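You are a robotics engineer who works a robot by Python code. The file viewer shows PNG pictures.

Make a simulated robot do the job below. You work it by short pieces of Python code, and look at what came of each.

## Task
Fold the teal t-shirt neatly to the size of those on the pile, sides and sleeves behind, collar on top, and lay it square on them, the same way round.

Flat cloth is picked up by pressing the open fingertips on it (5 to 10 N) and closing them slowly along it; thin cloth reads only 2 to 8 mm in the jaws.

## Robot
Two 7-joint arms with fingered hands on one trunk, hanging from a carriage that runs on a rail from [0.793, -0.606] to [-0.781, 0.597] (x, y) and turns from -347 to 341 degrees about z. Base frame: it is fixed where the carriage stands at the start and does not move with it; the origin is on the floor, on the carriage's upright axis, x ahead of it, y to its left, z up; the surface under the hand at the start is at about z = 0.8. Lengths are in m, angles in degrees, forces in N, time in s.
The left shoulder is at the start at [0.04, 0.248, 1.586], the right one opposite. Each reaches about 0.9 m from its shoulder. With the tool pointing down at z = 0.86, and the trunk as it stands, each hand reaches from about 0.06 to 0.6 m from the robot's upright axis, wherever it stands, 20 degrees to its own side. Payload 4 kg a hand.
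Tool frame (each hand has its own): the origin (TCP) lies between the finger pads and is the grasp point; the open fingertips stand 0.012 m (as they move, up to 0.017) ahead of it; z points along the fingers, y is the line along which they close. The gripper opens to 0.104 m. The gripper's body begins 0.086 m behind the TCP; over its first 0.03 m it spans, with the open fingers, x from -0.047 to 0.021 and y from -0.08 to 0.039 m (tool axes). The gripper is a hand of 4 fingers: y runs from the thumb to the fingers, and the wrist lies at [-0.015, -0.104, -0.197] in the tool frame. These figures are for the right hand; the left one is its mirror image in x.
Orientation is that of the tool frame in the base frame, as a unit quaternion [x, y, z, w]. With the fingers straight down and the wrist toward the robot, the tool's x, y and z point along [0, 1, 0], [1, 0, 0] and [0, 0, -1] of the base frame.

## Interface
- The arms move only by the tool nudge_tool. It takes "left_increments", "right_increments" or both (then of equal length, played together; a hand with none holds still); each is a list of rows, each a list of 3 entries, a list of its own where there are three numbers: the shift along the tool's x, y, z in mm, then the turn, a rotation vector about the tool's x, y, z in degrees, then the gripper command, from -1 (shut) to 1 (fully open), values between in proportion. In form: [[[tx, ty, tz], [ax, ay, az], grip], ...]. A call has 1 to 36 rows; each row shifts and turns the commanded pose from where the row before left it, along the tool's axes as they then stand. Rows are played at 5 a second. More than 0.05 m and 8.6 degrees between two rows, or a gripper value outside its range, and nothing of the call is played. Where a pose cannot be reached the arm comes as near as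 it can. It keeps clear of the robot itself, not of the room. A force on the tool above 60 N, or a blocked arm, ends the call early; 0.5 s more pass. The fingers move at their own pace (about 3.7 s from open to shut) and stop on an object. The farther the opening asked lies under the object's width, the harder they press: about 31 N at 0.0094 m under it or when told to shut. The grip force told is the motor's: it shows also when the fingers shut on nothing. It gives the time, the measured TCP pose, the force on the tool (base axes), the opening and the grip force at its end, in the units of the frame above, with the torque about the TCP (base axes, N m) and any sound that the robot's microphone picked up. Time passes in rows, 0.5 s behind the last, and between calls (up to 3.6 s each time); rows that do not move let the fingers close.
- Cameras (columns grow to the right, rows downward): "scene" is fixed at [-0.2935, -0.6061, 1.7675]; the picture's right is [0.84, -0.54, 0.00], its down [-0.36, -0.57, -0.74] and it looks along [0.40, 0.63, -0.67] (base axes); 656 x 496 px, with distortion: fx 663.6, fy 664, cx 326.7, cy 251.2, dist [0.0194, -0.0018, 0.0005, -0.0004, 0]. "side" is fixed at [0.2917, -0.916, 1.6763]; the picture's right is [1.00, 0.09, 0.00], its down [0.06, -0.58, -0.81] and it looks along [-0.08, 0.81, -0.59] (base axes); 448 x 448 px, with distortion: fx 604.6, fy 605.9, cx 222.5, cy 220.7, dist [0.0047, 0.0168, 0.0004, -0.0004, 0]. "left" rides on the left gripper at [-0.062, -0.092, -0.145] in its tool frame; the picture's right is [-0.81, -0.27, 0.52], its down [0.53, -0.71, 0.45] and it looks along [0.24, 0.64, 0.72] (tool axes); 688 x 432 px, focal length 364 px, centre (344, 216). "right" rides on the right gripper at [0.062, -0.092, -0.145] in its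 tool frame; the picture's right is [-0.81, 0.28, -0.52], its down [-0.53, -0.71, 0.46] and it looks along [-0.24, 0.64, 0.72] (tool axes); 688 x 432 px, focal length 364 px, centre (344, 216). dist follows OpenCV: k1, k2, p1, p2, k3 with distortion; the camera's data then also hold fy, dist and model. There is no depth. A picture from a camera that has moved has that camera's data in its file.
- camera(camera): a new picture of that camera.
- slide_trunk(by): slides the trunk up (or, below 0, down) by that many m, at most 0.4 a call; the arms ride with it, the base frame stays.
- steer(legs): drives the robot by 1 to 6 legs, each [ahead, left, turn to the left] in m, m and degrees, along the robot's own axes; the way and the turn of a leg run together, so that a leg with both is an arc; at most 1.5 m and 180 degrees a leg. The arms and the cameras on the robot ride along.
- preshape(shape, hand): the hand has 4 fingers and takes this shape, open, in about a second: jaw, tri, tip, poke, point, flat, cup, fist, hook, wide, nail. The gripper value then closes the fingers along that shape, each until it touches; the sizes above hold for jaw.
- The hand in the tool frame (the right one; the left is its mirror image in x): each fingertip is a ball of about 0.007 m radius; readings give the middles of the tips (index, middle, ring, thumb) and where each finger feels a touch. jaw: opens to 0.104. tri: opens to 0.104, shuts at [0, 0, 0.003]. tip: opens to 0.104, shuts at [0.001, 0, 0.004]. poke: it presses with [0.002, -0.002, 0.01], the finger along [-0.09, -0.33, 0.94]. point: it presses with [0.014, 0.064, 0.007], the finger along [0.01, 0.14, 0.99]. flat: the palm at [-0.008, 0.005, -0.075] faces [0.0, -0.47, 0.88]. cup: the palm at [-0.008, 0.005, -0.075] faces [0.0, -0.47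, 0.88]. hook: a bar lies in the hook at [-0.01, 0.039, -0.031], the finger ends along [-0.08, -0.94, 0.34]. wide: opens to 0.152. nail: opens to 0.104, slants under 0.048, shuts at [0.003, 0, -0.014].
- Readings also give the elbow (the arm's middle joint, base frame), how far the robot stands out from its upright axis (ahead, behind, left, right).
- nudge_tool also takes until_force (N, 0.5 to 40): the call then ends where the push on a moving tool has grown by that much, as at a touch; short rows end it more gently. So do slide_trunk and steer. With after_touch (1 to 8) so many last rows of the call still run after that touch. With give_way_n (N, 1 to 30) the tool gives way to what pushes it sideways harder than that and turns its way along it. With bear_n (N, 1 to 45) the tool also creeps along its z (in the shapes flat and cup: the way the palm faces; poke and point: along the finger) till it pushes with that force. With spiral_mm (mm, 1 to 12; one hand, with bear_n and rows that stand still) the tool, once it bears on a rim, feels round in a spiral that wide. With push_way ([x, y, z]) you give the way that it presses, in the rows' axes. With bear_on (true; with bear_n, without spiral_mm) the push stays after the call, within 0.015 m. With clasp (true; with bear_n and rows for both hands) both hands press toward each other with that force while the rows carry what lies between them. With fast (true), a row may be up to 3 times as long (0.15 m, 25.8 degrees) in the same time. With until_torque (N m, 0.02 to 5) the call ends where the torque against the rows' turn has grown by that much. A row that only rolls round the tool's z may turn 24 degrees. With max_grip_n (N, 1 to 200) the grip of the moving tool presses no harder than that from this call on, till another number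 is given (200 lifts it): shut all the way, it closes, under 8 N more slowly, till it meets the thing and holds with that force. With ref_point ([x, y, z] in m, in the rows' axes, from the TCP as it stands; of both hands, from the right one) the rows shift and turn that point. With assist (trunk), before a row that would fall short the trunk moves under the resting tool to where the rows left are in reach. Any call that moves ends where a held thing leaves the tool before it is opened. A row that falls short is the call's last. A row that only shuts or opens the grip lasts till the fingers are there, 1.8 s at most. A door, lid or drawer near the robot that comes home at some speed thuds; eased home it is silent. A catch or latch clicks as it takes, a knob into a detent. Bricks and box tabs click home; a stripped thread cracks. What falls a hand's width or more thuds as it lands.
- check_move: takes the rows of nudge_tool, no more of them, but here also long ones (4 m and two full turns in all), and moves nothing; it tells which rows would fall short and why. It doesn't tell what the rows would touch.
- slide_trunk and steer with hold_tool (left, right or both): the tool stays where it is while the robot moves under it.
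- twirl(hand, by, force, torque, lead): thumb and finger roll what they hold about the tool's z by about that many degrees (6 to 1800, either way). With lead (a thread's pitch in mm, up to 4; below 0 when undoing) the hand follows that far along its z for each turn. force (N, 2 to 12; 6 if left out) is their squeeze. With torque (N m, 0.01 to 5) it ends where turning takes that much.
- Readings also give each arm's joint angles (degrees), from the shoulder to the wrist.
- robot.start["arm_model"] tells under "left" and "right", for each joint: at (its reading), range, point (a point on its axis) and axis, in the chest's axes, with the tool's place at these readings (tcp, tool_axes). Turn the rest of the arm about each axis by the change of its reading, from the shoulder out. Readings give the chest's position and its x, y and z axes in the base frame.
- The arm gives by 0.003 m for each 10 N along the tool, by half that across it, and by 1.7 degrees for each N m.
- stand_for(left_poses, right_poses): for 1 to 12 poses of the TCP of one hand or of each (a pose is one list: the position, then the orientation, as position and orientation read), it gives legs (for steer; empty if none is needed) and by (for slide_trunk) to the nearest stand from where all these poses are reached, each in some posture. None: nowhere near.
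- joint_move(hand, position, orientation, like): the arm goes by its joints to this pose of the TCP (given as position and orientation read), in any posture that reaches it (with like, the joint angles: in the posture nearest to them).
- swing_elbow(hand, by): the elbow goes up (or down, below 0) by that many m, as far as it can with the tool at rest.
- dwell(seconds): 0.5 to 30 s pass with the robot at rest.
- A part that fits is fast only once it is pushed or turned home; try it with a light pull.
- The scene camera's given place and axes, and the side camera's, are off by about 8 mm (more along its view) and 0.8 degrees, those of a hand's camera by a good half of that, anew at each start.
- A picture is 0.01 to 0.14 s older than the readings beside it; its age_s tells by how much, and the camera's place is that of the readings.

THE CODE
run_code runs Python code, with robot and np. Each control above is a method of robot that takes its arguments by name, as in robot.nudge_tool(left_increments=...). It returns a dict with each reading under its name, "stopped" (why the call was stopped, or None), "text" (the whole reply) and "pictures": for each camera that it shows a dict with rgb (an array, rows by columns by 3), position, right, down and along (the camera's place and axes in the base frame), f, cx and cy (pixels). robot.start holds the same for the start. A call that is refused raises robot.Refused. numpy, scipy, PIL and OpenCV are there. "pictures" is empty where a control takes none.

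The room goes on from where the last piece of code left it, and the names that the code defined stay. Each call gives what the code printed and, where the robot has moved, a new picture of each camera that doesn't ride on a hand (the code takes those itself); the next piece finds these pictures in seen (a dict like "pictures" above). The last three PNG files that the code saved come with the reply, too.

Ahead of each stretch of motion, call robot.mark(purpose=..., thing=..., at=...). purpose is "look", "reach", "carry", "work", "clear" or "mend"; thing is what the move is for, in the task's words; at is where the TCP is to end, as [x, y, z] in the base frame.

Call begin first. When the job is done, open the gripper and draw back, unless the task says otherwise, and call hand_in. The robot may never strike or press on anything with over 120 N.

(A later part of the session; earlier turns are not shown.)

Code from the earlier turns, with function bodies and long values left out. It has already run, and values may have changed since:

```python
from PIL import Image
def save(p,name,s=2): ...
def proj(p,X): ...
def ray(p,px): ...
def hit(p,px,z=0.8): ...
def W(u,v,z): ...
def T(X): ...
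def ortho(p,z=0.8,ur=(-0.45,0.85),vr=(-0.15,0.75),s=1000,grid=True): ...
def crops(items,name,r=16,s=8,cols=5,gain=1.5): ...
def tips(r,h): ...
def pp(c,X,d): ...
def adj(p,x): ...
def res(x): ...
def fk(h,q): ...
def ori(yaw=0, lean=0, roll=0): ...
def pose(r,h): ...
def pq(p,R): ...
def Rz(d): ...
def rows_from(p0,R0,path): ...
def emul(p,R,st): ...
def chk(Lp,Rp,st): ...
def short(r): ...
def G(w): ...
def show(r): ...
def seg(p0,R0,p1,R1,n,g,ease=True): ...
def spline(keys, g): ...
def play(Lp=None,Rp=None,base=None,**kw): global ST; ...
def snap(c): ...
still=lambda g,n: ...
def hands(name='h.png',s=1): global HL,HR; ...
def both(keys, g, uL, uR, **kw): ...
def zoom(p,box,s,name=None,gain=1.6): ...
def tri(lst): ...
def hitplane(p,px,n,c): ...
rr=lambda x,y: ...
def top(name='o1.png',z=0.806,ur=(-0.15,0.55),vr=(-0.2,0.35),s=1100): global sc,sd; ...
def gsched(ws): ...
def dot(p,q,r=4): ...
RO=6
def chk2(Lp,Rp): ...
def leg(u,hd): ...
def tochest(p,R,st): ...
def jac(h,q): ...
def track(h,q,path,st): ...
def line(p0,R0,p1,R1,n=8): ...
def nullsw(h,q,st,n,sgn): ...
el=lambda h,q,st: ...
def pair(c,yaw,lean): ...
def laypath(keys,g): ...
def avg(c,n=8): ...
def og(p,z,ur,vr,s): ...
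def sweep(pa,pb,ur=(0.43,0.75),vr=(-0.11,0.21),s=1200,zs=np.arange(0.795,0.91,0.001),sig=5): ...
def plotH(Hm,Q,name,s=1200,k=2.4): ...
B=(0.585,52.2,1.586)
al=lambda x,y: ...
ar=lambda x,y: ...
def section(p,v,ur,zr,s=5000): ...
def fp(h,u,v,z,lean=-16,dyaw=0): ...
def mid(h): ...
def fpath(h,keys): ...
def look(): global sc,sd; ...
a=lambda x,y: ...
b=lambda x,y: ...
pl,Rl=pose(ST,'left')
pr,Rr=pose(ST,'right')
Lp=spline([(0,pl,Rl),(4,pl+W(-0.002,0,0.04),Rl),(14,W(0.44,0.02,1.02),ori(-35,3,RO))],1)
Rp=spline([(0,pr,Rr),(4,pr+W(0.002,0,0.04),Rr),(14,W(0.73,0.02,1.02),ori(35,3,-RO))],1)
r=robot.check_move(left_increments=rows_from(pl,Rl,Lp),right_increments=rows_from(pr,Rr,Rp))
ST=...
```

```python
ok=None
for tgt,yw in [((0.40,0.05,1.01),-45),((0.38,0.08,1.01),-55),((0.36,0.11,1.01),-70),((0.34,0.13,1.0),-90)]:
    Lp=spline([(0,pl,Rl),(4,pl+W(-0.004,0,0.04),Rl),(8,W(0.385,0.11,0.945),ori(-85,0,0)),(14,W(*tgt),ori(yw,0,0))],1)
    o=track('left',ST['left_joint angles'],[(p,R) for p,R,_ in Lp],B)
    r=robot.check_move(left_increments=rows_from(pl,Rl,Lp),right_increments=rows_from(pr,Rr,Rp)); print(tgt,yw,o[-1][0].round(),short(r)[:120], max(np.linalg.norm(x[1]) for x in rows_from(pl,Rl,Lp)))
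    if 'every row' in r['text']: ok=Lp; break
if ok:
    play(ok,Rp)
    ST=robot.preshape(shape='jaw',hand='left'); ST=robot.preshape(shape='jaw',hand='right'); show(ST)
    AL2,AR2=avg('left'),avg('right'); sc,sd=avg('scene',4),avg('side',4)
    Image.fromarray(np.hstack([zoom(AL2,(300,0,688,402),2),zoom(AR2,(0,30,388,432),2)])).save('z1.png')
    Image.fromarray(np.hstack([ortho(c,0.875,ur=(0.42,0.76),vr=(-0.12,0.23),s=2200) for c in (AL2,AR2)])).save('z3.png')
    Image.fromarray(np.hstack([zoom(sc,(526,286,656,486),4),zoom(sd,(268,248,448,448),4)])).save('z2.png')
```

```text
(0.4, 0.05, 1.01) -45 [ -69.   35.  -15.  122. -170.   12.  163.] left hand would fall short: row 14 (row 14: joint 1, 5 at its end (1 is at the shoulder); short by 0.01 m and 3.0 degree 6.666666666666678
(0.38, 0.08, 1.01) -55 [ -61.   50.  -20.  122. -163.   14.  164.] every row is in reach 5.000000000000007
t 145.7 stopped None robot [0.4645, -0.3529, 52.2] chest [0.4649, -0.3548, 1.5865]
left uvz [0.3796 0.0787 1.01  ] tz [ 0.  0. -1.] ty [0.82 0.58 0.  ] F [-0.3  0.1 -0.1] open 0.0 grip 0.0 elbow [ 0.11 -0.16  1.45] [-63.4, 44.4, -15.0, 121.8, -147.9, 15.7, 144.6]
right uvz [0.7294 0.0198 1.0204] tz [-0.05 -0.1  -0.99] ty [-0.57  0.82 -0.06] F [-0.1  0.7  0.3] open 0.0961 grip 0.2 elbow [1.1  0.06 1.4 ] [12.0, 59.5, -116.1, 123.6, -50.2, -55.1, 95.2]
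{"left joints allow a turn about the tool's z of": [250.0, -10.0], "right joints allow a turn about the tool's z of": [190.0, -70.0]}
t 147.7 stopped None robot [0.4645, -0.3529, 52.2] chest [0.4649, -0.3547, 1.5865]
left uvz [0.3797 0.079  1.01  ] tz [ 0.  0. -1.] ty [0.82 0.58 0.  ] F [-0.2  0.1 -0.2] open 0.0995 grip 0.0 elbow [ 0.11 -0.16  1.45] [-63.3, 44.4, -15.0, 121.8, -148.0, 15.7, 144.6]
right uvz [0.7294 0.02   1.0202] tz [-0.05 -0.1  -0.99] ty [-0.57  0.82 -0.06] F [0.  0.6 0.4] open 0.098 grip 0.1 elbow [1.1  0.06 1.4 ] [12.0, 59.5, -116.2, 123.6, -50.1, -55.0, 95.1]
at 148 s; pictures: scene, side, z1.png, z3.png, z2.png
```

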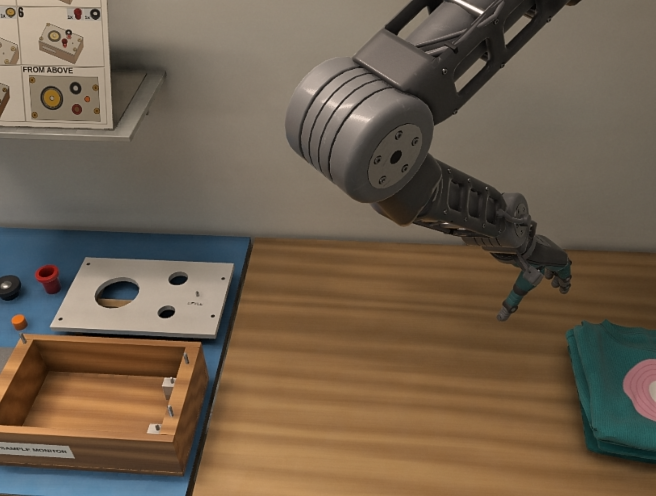

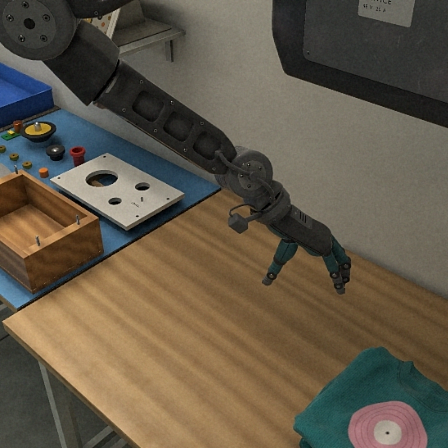

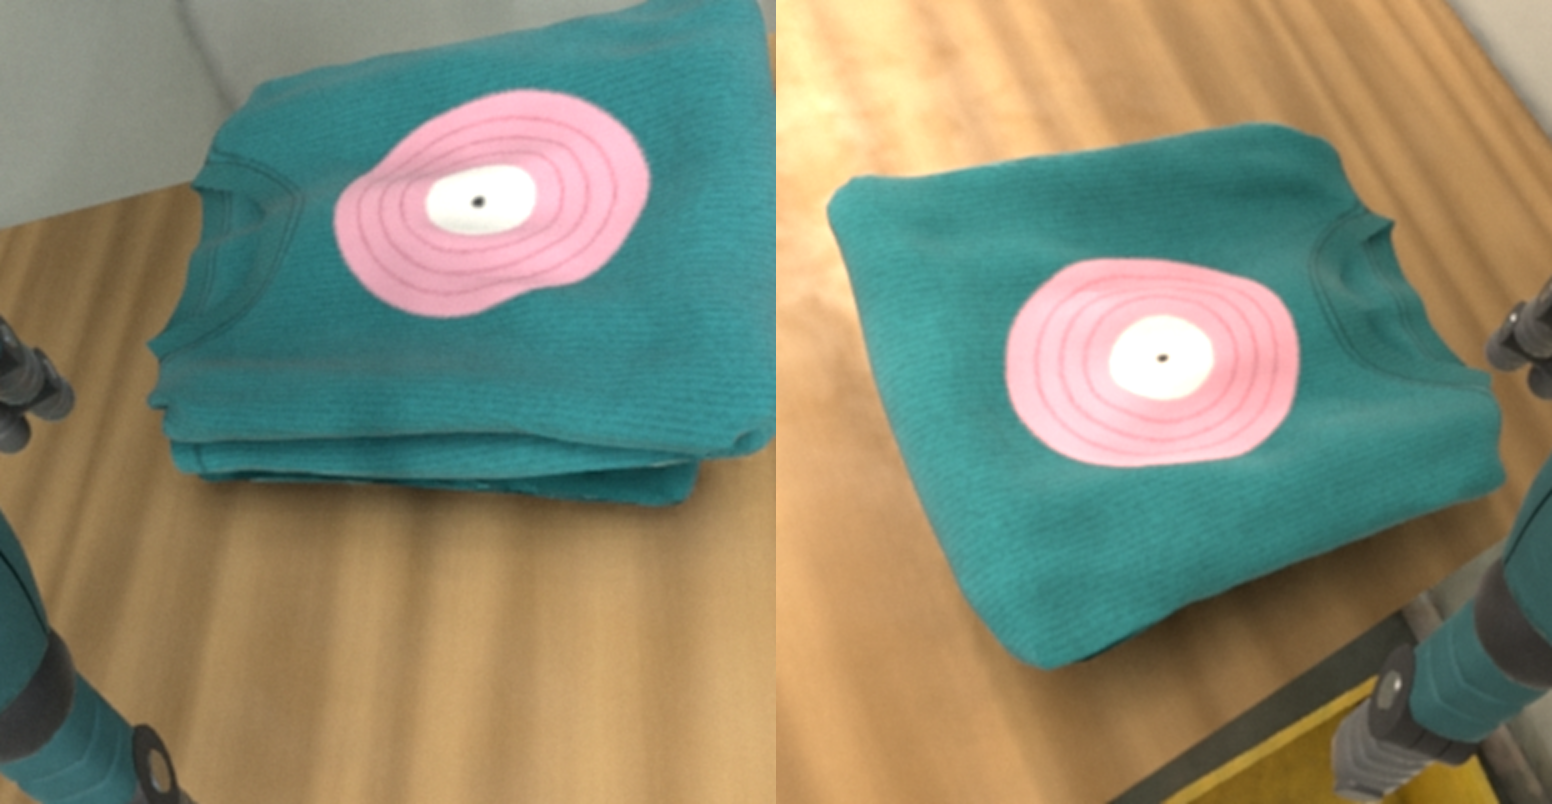

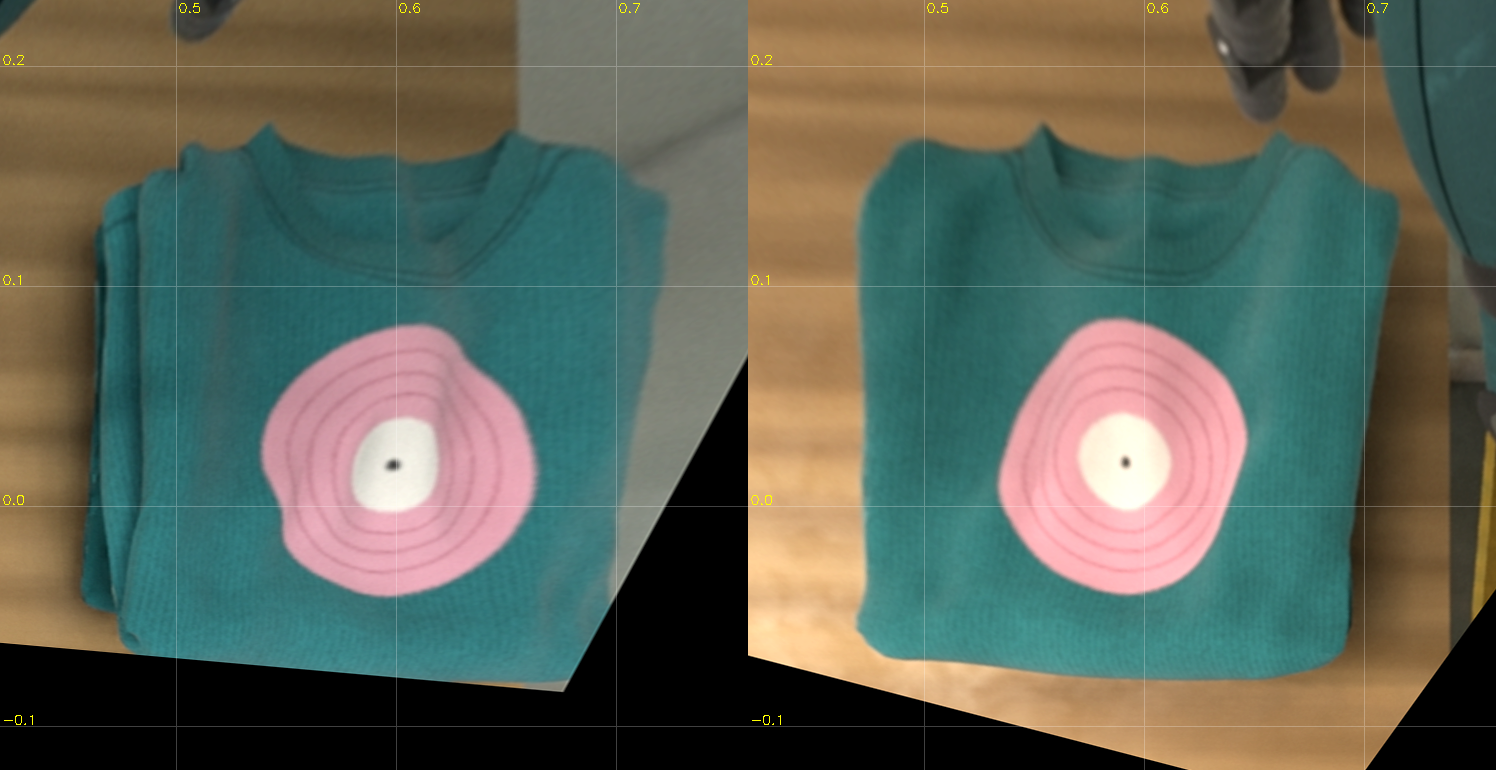

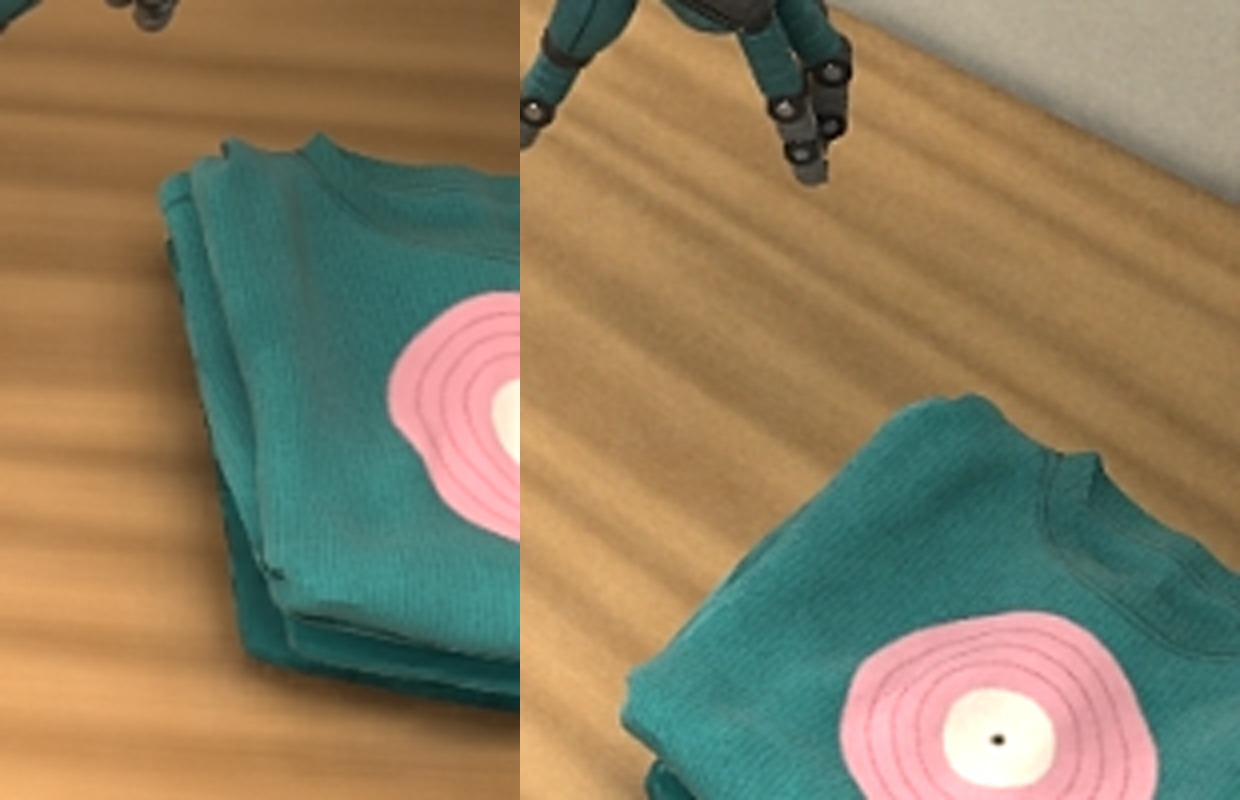

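```python
robot.mark(purpose='mend',thing='teal t-shirt: tuck in the right shoulder edge',at=list(fp('right',0.662,0.112,0.875)[0]))
Rp=fpath('right',[(8,0.745,0.112,0.93,-8),(13,0.742,0.112,0.858),(16,0.716,0.112,0.853),(19,0.698,0.112,0.857),(22,0.688,0.112,0.871),(29,0.660,0.112,0.875)])
o=track('right',ST['right_joint angles'],[(p,R) for p,R,_ in Rp],B); print(max(e[1] for q,e in o),o[-1])
rows=rows_from(*pose(ST,'right'),Rp); print(max(np.linalg.norm(x[1]) for x in rows),max(np.linalg.norm(x[0]) for x in rows))
r=robot.check_move(right_increments=rows); print(short(r))
if 'every row' in r['text']:
    ST=robot.preshape(shape='flat',hand='right')
    play(None,Rp); look()
    Image.fromarray(np.hstack([ortho(c,0.878,ur=(0.42,0.76),vr=(-0.12,0.23),s=2000) for c in (HL,sd)])).save('z3.png')
```

```text
0.1672974687148341 (array([  30.4994,   32.6508, -134.9263,   63.5013, -131.1912,  -36.8768,  162.7111]), array([0.9913, 0.1629, 1.3295]))
7.00737131978679 32.459298479176226
every row is in reach
t 154.9 stopped None robot [0.4645, -0.3529, 52.2] chest [0.4649, -0.3547, 1.5866]
left uvz [0.3796 0.0791 1.01  ] tz [ 0.  0. -1.] ty [0.82 0.58 0.  ] F [-0.4 -0.  -0.3] open 0.0995 grip 0.1 elbow [ 0.11 -0.16  1.45] [-63.3, 44.4, -15.1, 121.8, -148.0, 15.7, 144.6]
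right uvz [0.7563 0.1021 0.8274] tz [-0.28  0.   -0.96] ty [-0.96 -0.    0.28] F [0.1 1.6 0.4] open 0.0 grip 0.2 elbow [0.99 0.16 1.33] [30.6, 32.0, -136.2, 62.9, -129.4, -37.8, 161.8]
{"right joints allow a turn about the tool's z of": [280.0, -40.0]}
mid tips [0.4605 0.1475 1.0292] [0.66   0.1115 0.8747]
at 155 s; pictures: scene, side, h.png, z2.png, z3.png
```

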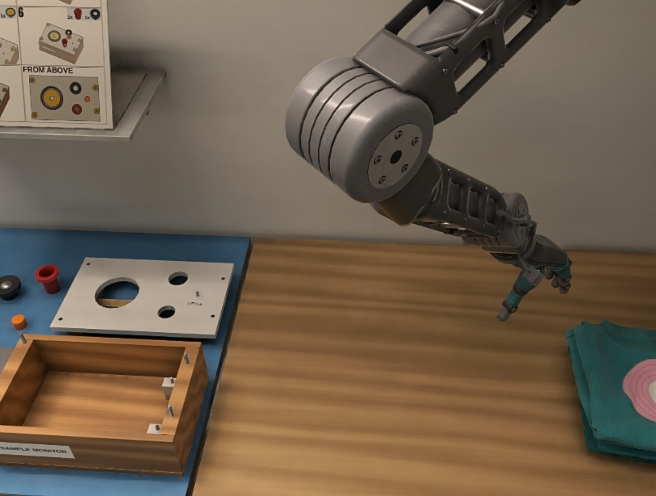

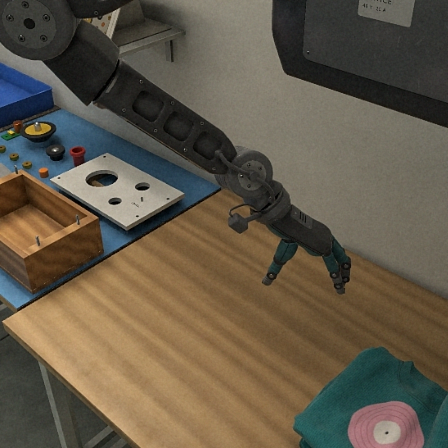

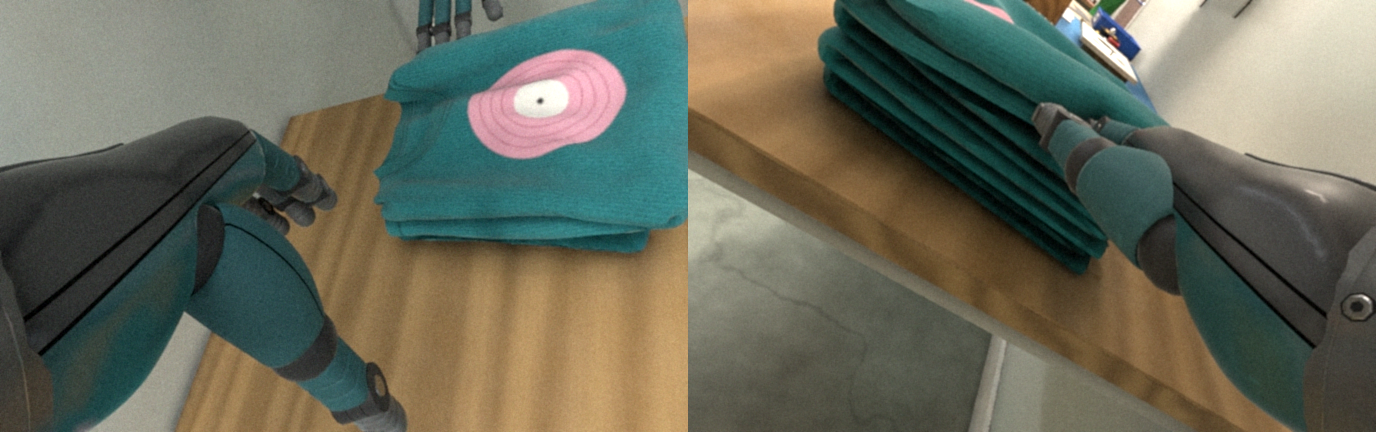

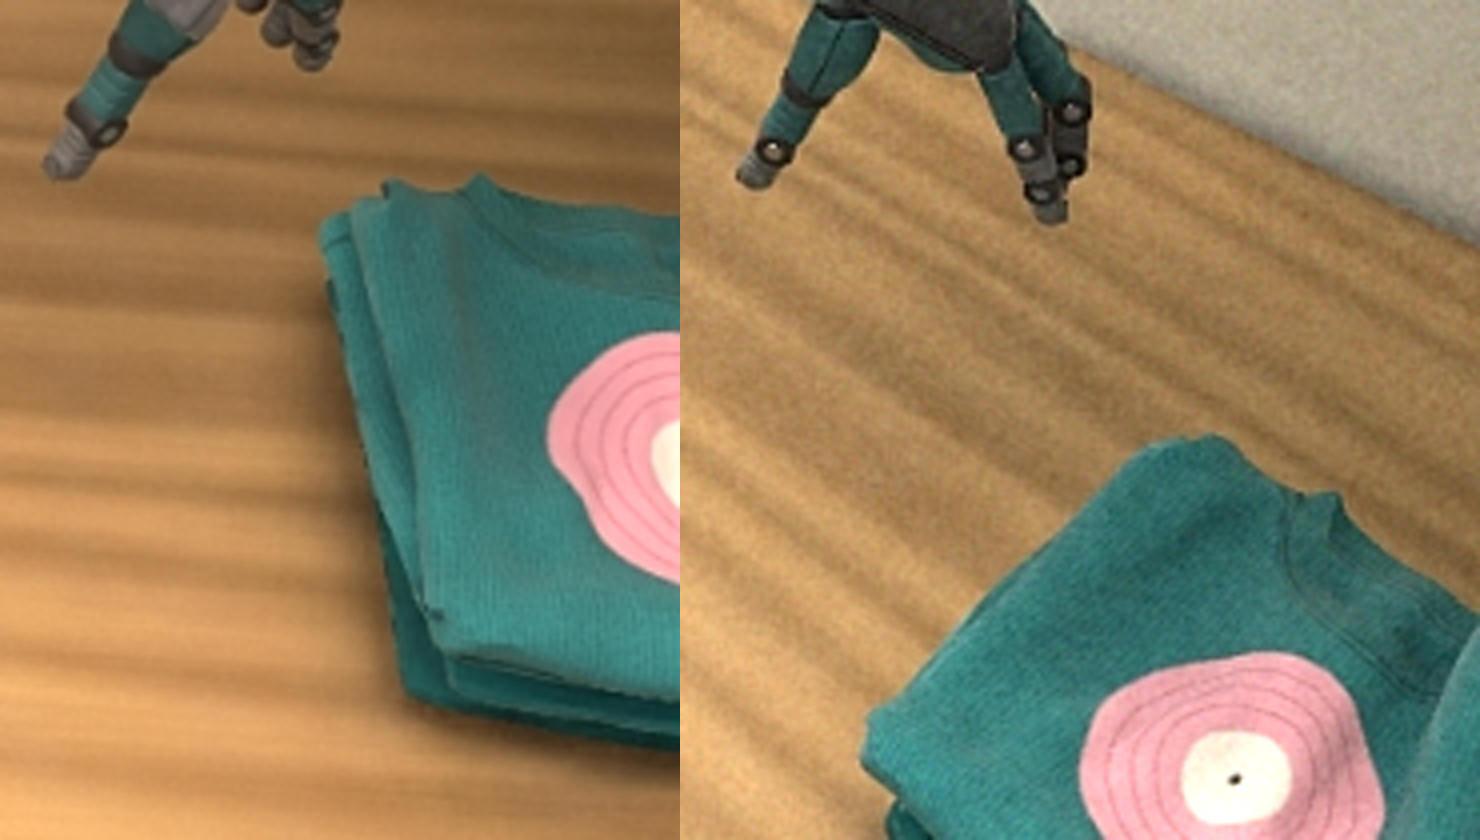

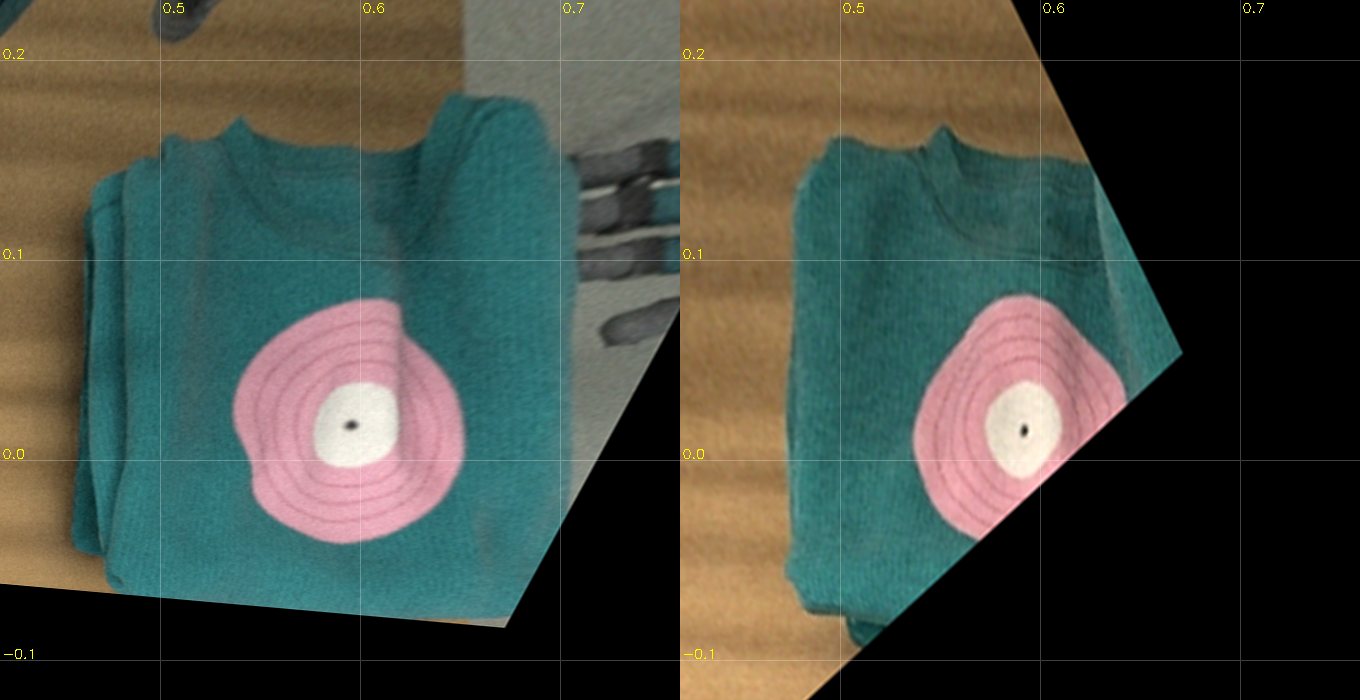

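```python
robot.mark(purpose='clear',thing='teal t-shirt on the pile',at=list(W(0.73,0.02,1.02)))
Rp=fpath('right',[(2,0.661,0.115,0.876),(9,0.670,0.195,0.878),(12,0.685,0.22,0.897),(16,0.70,0.19,0.96,-6)])
Rp+=seg(Rp[-1][0],Rp[-1][1],W(0.73,0.02,1.02),ori(35,3,-RO),11,1)
o=track('right',ST['right_joint angles'],[(p,R) for p,R,_ in Rp],B); print(max(e[1] for q,e in o),max(q[6] for q,e in o),o[-1])
rows=rows_from(*pose(ST,'right'),Rp); print(max(np.linalg.norm(x[1]) for x in rows),max(np.linalg.norm(x[0]) for x in rows))
r=robot.check_move(right_increments=rows); print(short(r))
if 'every row' in r['text']:
    play(None,Rp)
    ST=robot.preshape(shape='jaw',hand='right')
    AL2,AR2=avg('left'),avg('right'); sc,sd=avg('scene',4),avg('side',4)
    Image.fromarray(np.hstack([zoom(AL2,(300,0,688,402),2),zoom(AR2,(0,30,388,432),2)])).save('z1.png')
    Image.fromarray(np.hstack([ortho(c,0.875,ur=(0.42,0.76),vr=(-0.12,0.23),s=2200) for c in (AL2,AR2)])).save('z3.png')
    Image.fromarray(np.hstack([zoom(sc,(526,286,656,486),4),zoom(sd,(268,248,448,448),4)])).save('z2.png')
```

```text
0.22503518948685555 177.03301224691708 (array([ -73.0443,   23.7127,  -15.3351,  123.6398, -170.3342,   16.7185,  162.8155]), array([ 0.9545, -0.2413,  1.47  ]))
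6.332329193439039 30.55648311699064
right hand would fall short: row 11, 26, 27 (row 11: joint 3, 7 at its end (1 is at the shoulder); short by 0.008 m and 1.0 degrees; another posture of the arm reaches the last pose; with assist the robot looks for a place from which the rows are in reach)
at 155 s; pictures: scene, side
```

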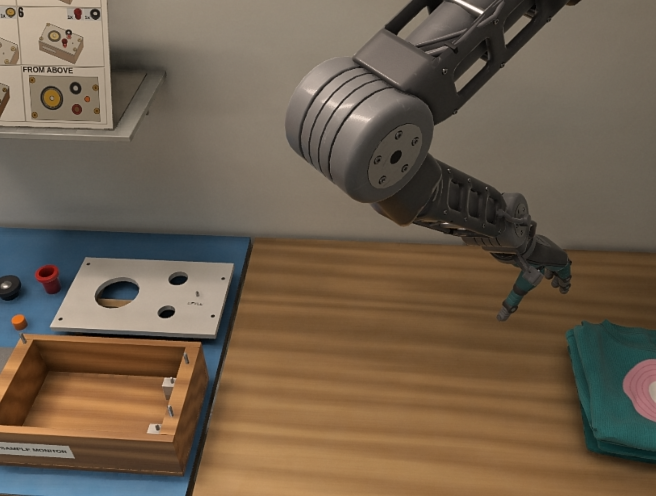

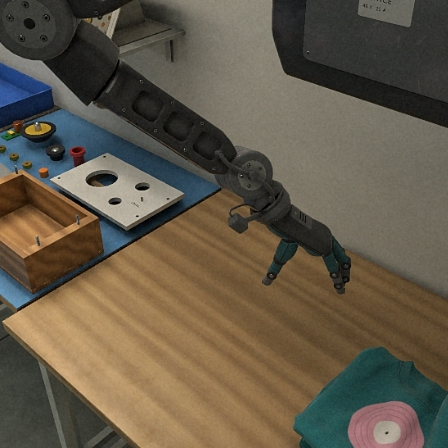

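```python
ok=None
for dy,ln,tgt,yw in [(-20,-10,(0.74,0.04,1.01),42),(-25,-5,(0.74,0.04,1.01),42),(-20,-10,(0.76,0.07,1.01),52),(-25,-16,(0.76,0.07,1.01),52),(-20,-10,(0.79,0.09,1.01),60)]:
    Rp=fpath('right',[(2,0.661,0.115,0.876,-16,0),(9,0.668,0.195,0.878,(ln-16)/2,dy*0.7),(12,0.683,0.215,0.897,ln,dy),(15,0.69,0.195,0.95,0,dy-5)])
    Rp+=seg(Rp[-1][0],Rp[-1][1],W(*tgt),ori(yw,3,-RO),8,1)
    o=track('right',ST['right_joint angles'],[(p,R) for p,R,_ in Rp],B)
    r=robot.check_move(right_increments=rows_from(*pose(ST,'right'),Rp)); print(dy,ln,tgt,round(max(e[1] for q,e in o),2),round(max(q[6] for q,e in o)),o[-1][0].round(),short(r)[:110])
    if 'every row' in r['text']: ok=Rp; break
if ok:
    play(None,ok)
    ST=robot.preshape(shape='jaw',hand='right')
    AL2,AR2=avg('left'),avg('right'); sc,sd=avg('scene',4),avg('side',4)
    Image.fromarray(np.hstack([zoom(AL2,(300,0,688,402),2),zoom(AR2,(0,30,388,432),2)])).save('z1.png')
    Image.fromarray(np.hstack([ortho(c,0.875,ur=(0.42,0.76),vr=(-0.12,0.23),s=2200) for c in (AL2,AR2)])).save('z3.png')
    Image.fromarray(np.hstack([zoom(sc,(526,286,656,486),4),zoom(sd,(268,248,448,448),4)])).save('z2.png')
```

```text
-20 -10 (0.74, 0.04, 1.01) 0.17 162 [  15.   62. -114.  123.  -47.  -45.   90.] every row is in reach
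t 160.2 stopped None robot [0.4645, -0.3529, 52.2] chest [0.4651, -0.3547, 1.5857]
left uvz [0.3797 0.0793 1.01  ] tz [ 0.  0. -1.] ty [0.82 0.58 0.  ] F [-0.3 -0.1 -0.2] open 0.0995 grip 0.0 elbow [ 0.11 -0.16  1.45] [-63.4, 44.4, -14.9, 122.0, -148.0, 15.8, 144.7]
right uvz [0.7398 0.0407 1.0105] tz [-0.04 -0.11 -0.99] ty [-0.67  0.74 -0.05] F [-0.   0.9  0.3] open 0.0 grip 0.0 elbow [1.11 0.07 1.41] [14.0, 62.5, -113.2, 122.8, -47.9, -45.3, 89.7]
{"right joints allow a turn about the tool's z of": [200.0, -60.0]}
at 161 s; pictures: scene, side, z1.png, z3.png, z2.png
```

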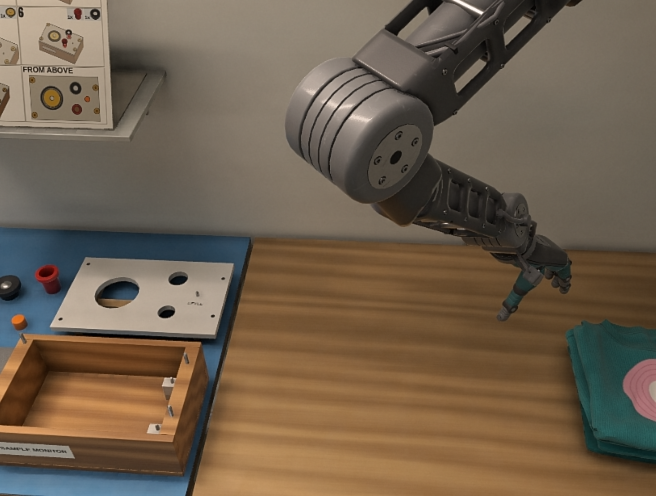

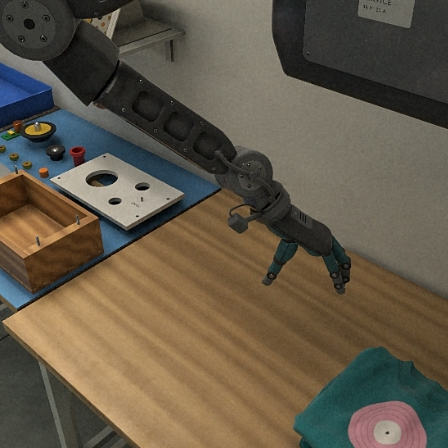

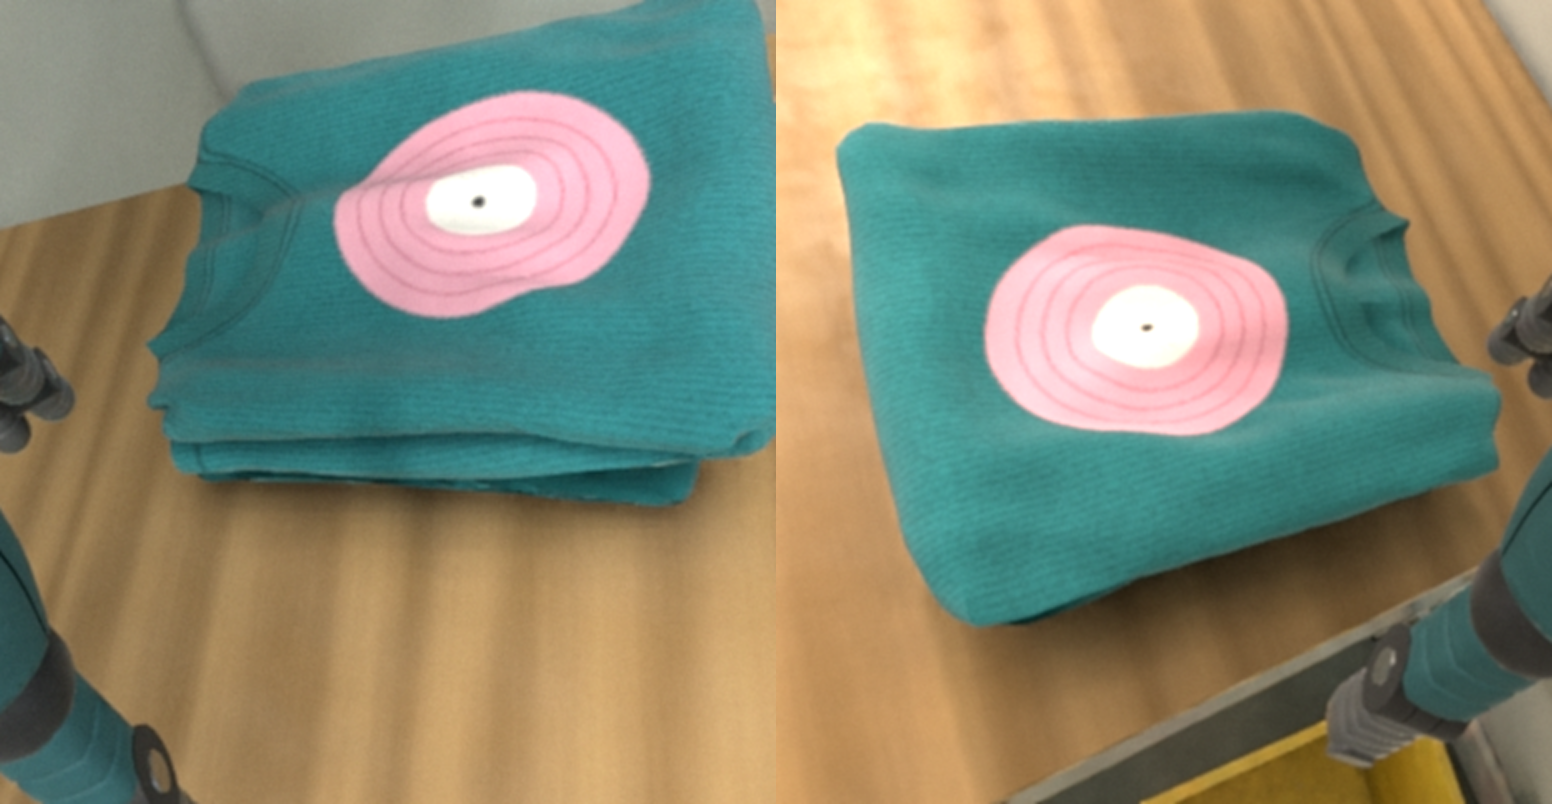

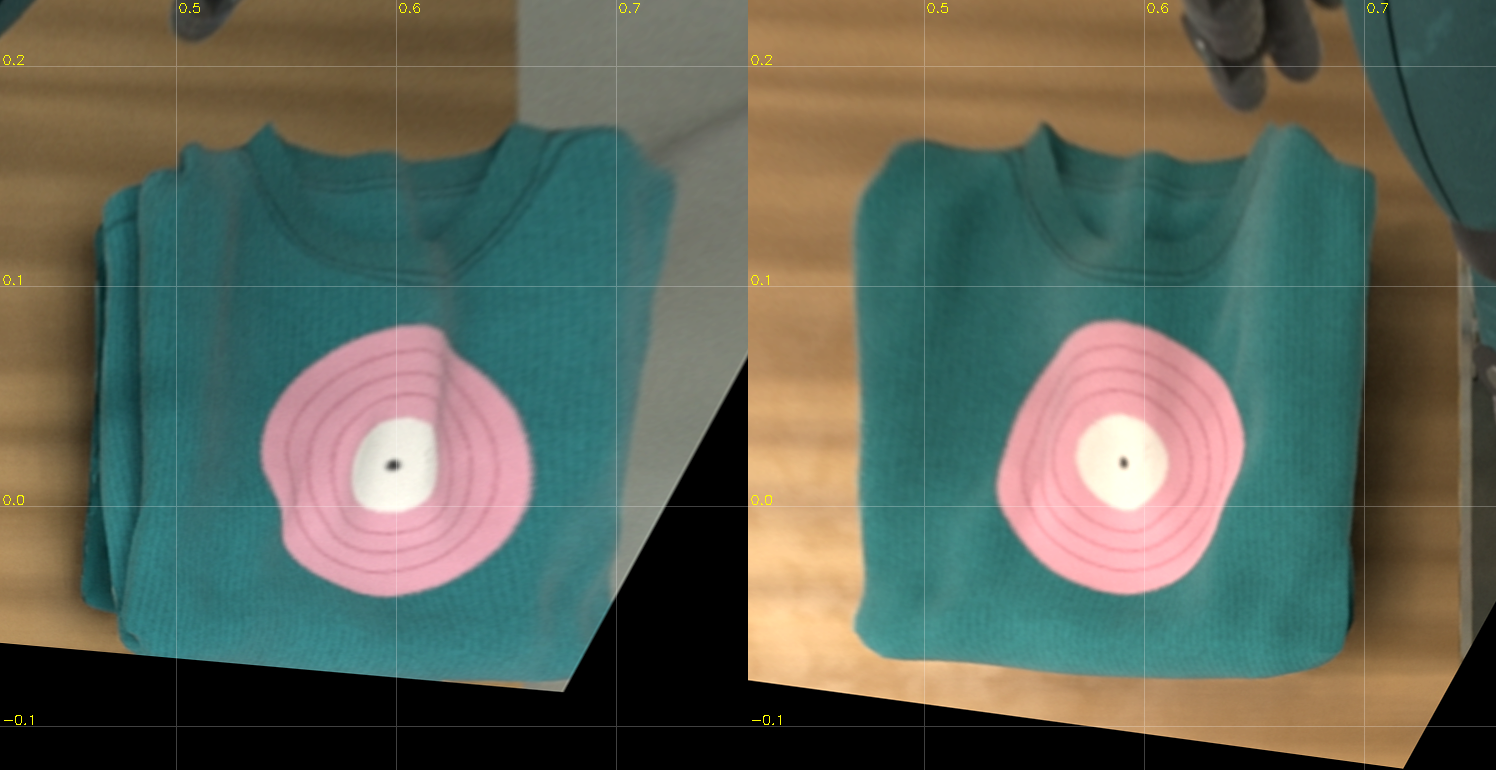

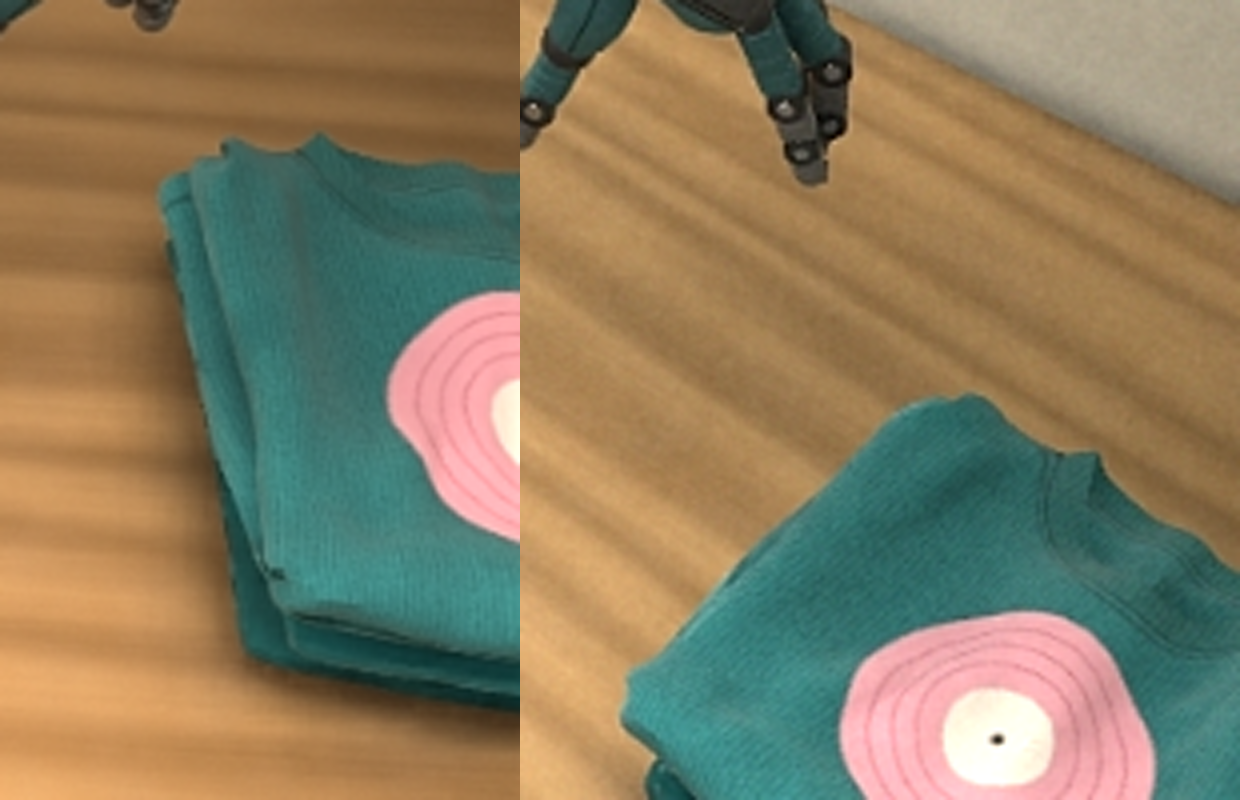

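```python
robot.mark(purpose='mend',thing='teal t-shirt: slide the right shoulder in line with the pile',at=list(W(0.629,0.10,0.878)))
g=G(0.026); Rq=ori(35,0,-3)
Rp=spline([(0,*pose(ST,'right')),(9,W(0.648,0.098,0.93),Rq),(14,W(0.642,0.10,0.892),Rq)],g)
rows=rows_from(*pose(ST,'right'),Rp)
o=track('right',ST['right_joint angles'],[(p,R) for p,R,_ in Rp],B); print(max(e[1] for q,e in o),o[-1])
r=robot.check_move(right_increments=rows); print(short(r))
if 'every row' in r['text']:
    play(None,Rp)
    play(None,seg(*pose(ST,'right'),W(0.642,0.10,0.874),Rq,9,g,False),until_force=1.2)
    print([T(t).round(3) for t in tips(ST,'right')]); hands()
```

```text
0.08755562897602144 (array([  11.0475,   34.7923, -105.9174,   93.0671,  -43.982 ,  -47.9598,   96.6423]), array([0.9948, 0.083 , 1.3063]))
every row is in reach
t 164.3 stopped None robot [0.4645, -0.3529, 52.2] chest [0.465, -0.3548, 1.5861]
left uvz [0.3797 0.079  1.01  ] tz [ 0.  0. -1.] ty [0.82 0.58 0.  ] F [-0.3 -0.1 -0.4] open 0.0995 grip 0.1 elbow [ 0.11 -0.16  1.45] [-63.4, 44.4, -15.0, 121.9, -148.0, 15.8, 144.6]
right uvz [0.642  0.1004 0.8918] tz [-0.04 -0.03 -1.  ] ty [-0.57  0.82 -0.01] F [-0.2  0.7  0.5] open 0.0248 grip 0.1 elbow [0.99 0.08 1.31] [10.9, 34.7, -105.8, 93.1, -43.5, -48.4, 96.4]
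{"right joints allow a turn about the tool's z of": [160.0, -290.0]}
t 166.3 stopped stopped in row 7 (right hand): the force on the tool changed by as much as was asked; the commanded pose now lies on the row's line, as far along as the tool got robot [0.4645, -0.3529, 52.2] chest [0.465, -0.3548, 1.5861]
left uvz [0.3797 0.079  1.0099] tz [ 0.  0. -1.] ty [0.82 0.58 0.  ] F [-0.3  0.  -0.3] open 0.0995 grip 0.2 elbow [ 0.11 -0.16  1.45] [-63.3, 44.4, -15.0, 121.9, -148.0, 15.7, 144.6]
right uvz [0.6425 0.1    0.8819] tz [-0.05 -0.03 -1.  ] ty [-0.57  0.82 -0.  ] F [0.2 0.  1.6] open 0.0248 grip 0.0 elbow [0.99 0.08 1.3 ] [10.3, 33.9, -105.4, 90.6, -45.0, -46.8, 98.2]
{"right joints allow a turn about the tool's z of": [160.0, -290.0], 'stopped in row 7 (right hand)': "the force on the tool changed by as much as was asked; the commanded pose now lies on the row's line, as far along as the tool got"}
[array([0.626, 0.113, 0.878]), array([0.64 , 0.122, 0.877]), array([0.654, 0.133, 0.88 ]), array([0.654, 0.083, 0.879])]
at 166 s; pictures: scene, side, h.png
```

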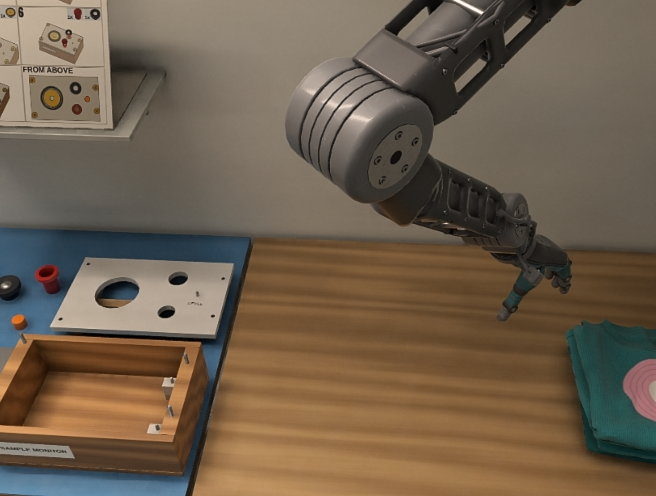

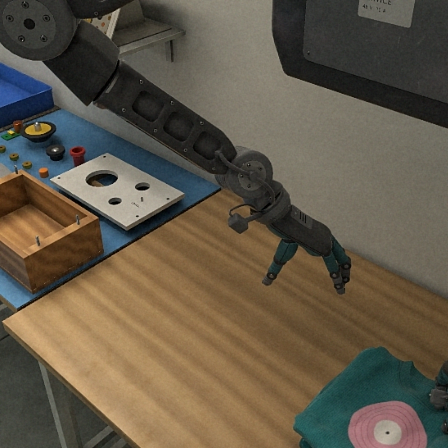

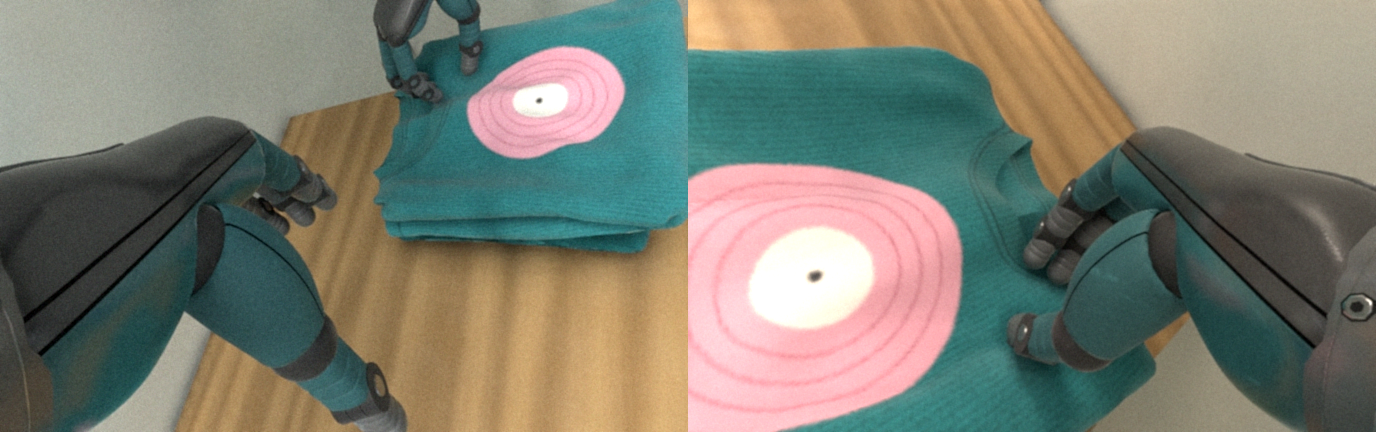

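```python
play(None,spline([(0,*pose(ST,'right')),(1,W(0.642,0.10,0.8805),Rq),(7,W(0.627,0.10,0.880),Rq)],g))
robot.mark(purpose='clear',thing='teal t-shirt on the pile',at=list(W(0.74,0.04,1.01)))
Rp=spline([(0,*pose(ST,'right')),(4,W(0.627,0.10,0.915),Rq),(15,W(0.74,0.04,1.01),ori(40,3,-RO))],lambda i:g if i<=3 else min(1,g+0.125*(i-3)))
r=robot.check_move(right_increments=rows_from(*pose(ST,'right'),Rp)); print(short(r))
if 'every row' in r['text']:
    play(None,Rp)
    AL2,AR2=avg('left'),avg('right'); sc,sd=avg('scene',4),avg('side',4)
    Image.fromarray(np.hstack([zoom(AL2,(300,0,688,402),2),zoom(AR2,(0,30,388,432),2)])).save('z1.png')
    Image.fromarray(np.hstack([ortho(c,0.875,ur=(0.42,0.76),vr=(-0.12,0.23),s=2200) for c in (AL2,AR2)])).save('z3.png')
    Image.fromarray(np.hstack([zoom(sc,(526,286,656,486),4),zoom(sd,(268,248,448,448),4)])).save('z2.png')
```

```text
t 168.2 stopped None robot [0.4645, -0.3529, 52.2] chest [0.4651, -0.3548, 1.5861]
left uvz [0.3799 0.079  1.01  ] tz [ 0.  0. -1.] ty [0.82 0.58 0.  ] F [-0.2 -0.1 -0.4] open 0.0995 grip 0.0 elbow [ 0.11 -0.16  1.45] [-63.4, 44.4, -15.0, 121.9, -148.0, 15.7, 144.6]
right uvz [0.6262 0.1003 0.8802] tz [-0.04 -0.02 -1.  ] ty [-0.58  0.82  0.01] F [0.3 0.3 0.5] open 0.0217 grip 2.3 elbow [0.98 0.08 1.3 ] [9.9, 31.5, -104.9, 89.0, -44.7, -47.3, 97.0]
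{"right joints allow a turn about the tool's z of": [160.0, -290.0]}
every row is in reach
t 171.9 stopped None robot [0.4645, -0.3529, 52.2] chest [0.465, -0.3547, 1.5863]
left uvz [0.3795 0.0791 1.0099] tz [ 0.  0. -1.] ty [0.82 0.58 0.  ] F [-0.6 -0.1 -0.2] open 0.0995 grip 0.0 elbow [ 0.11 -0.16  1.45] [-63.3, 44.4, -15.0, 121.8, -147.9, 15.7, 144.6]
right uvz [0.7406 0.0401 1.0102] tz [-0.05 -0.11 -0.99] ty [-0.64  0.77 -0.05] F [-0.1  0.3 -0.2] open 0.098 grip 0.2 elbow [1.11 0.06 1.41] [11.7, 62.6, -111.1, 122.5, -48.4, -45.9, 90.8]
{"right joints allow a turn about the tool's z of": [200.0, -60.0]}
at 182 s; pictures: scene, side, z1.png, z3.png, z2.png
```

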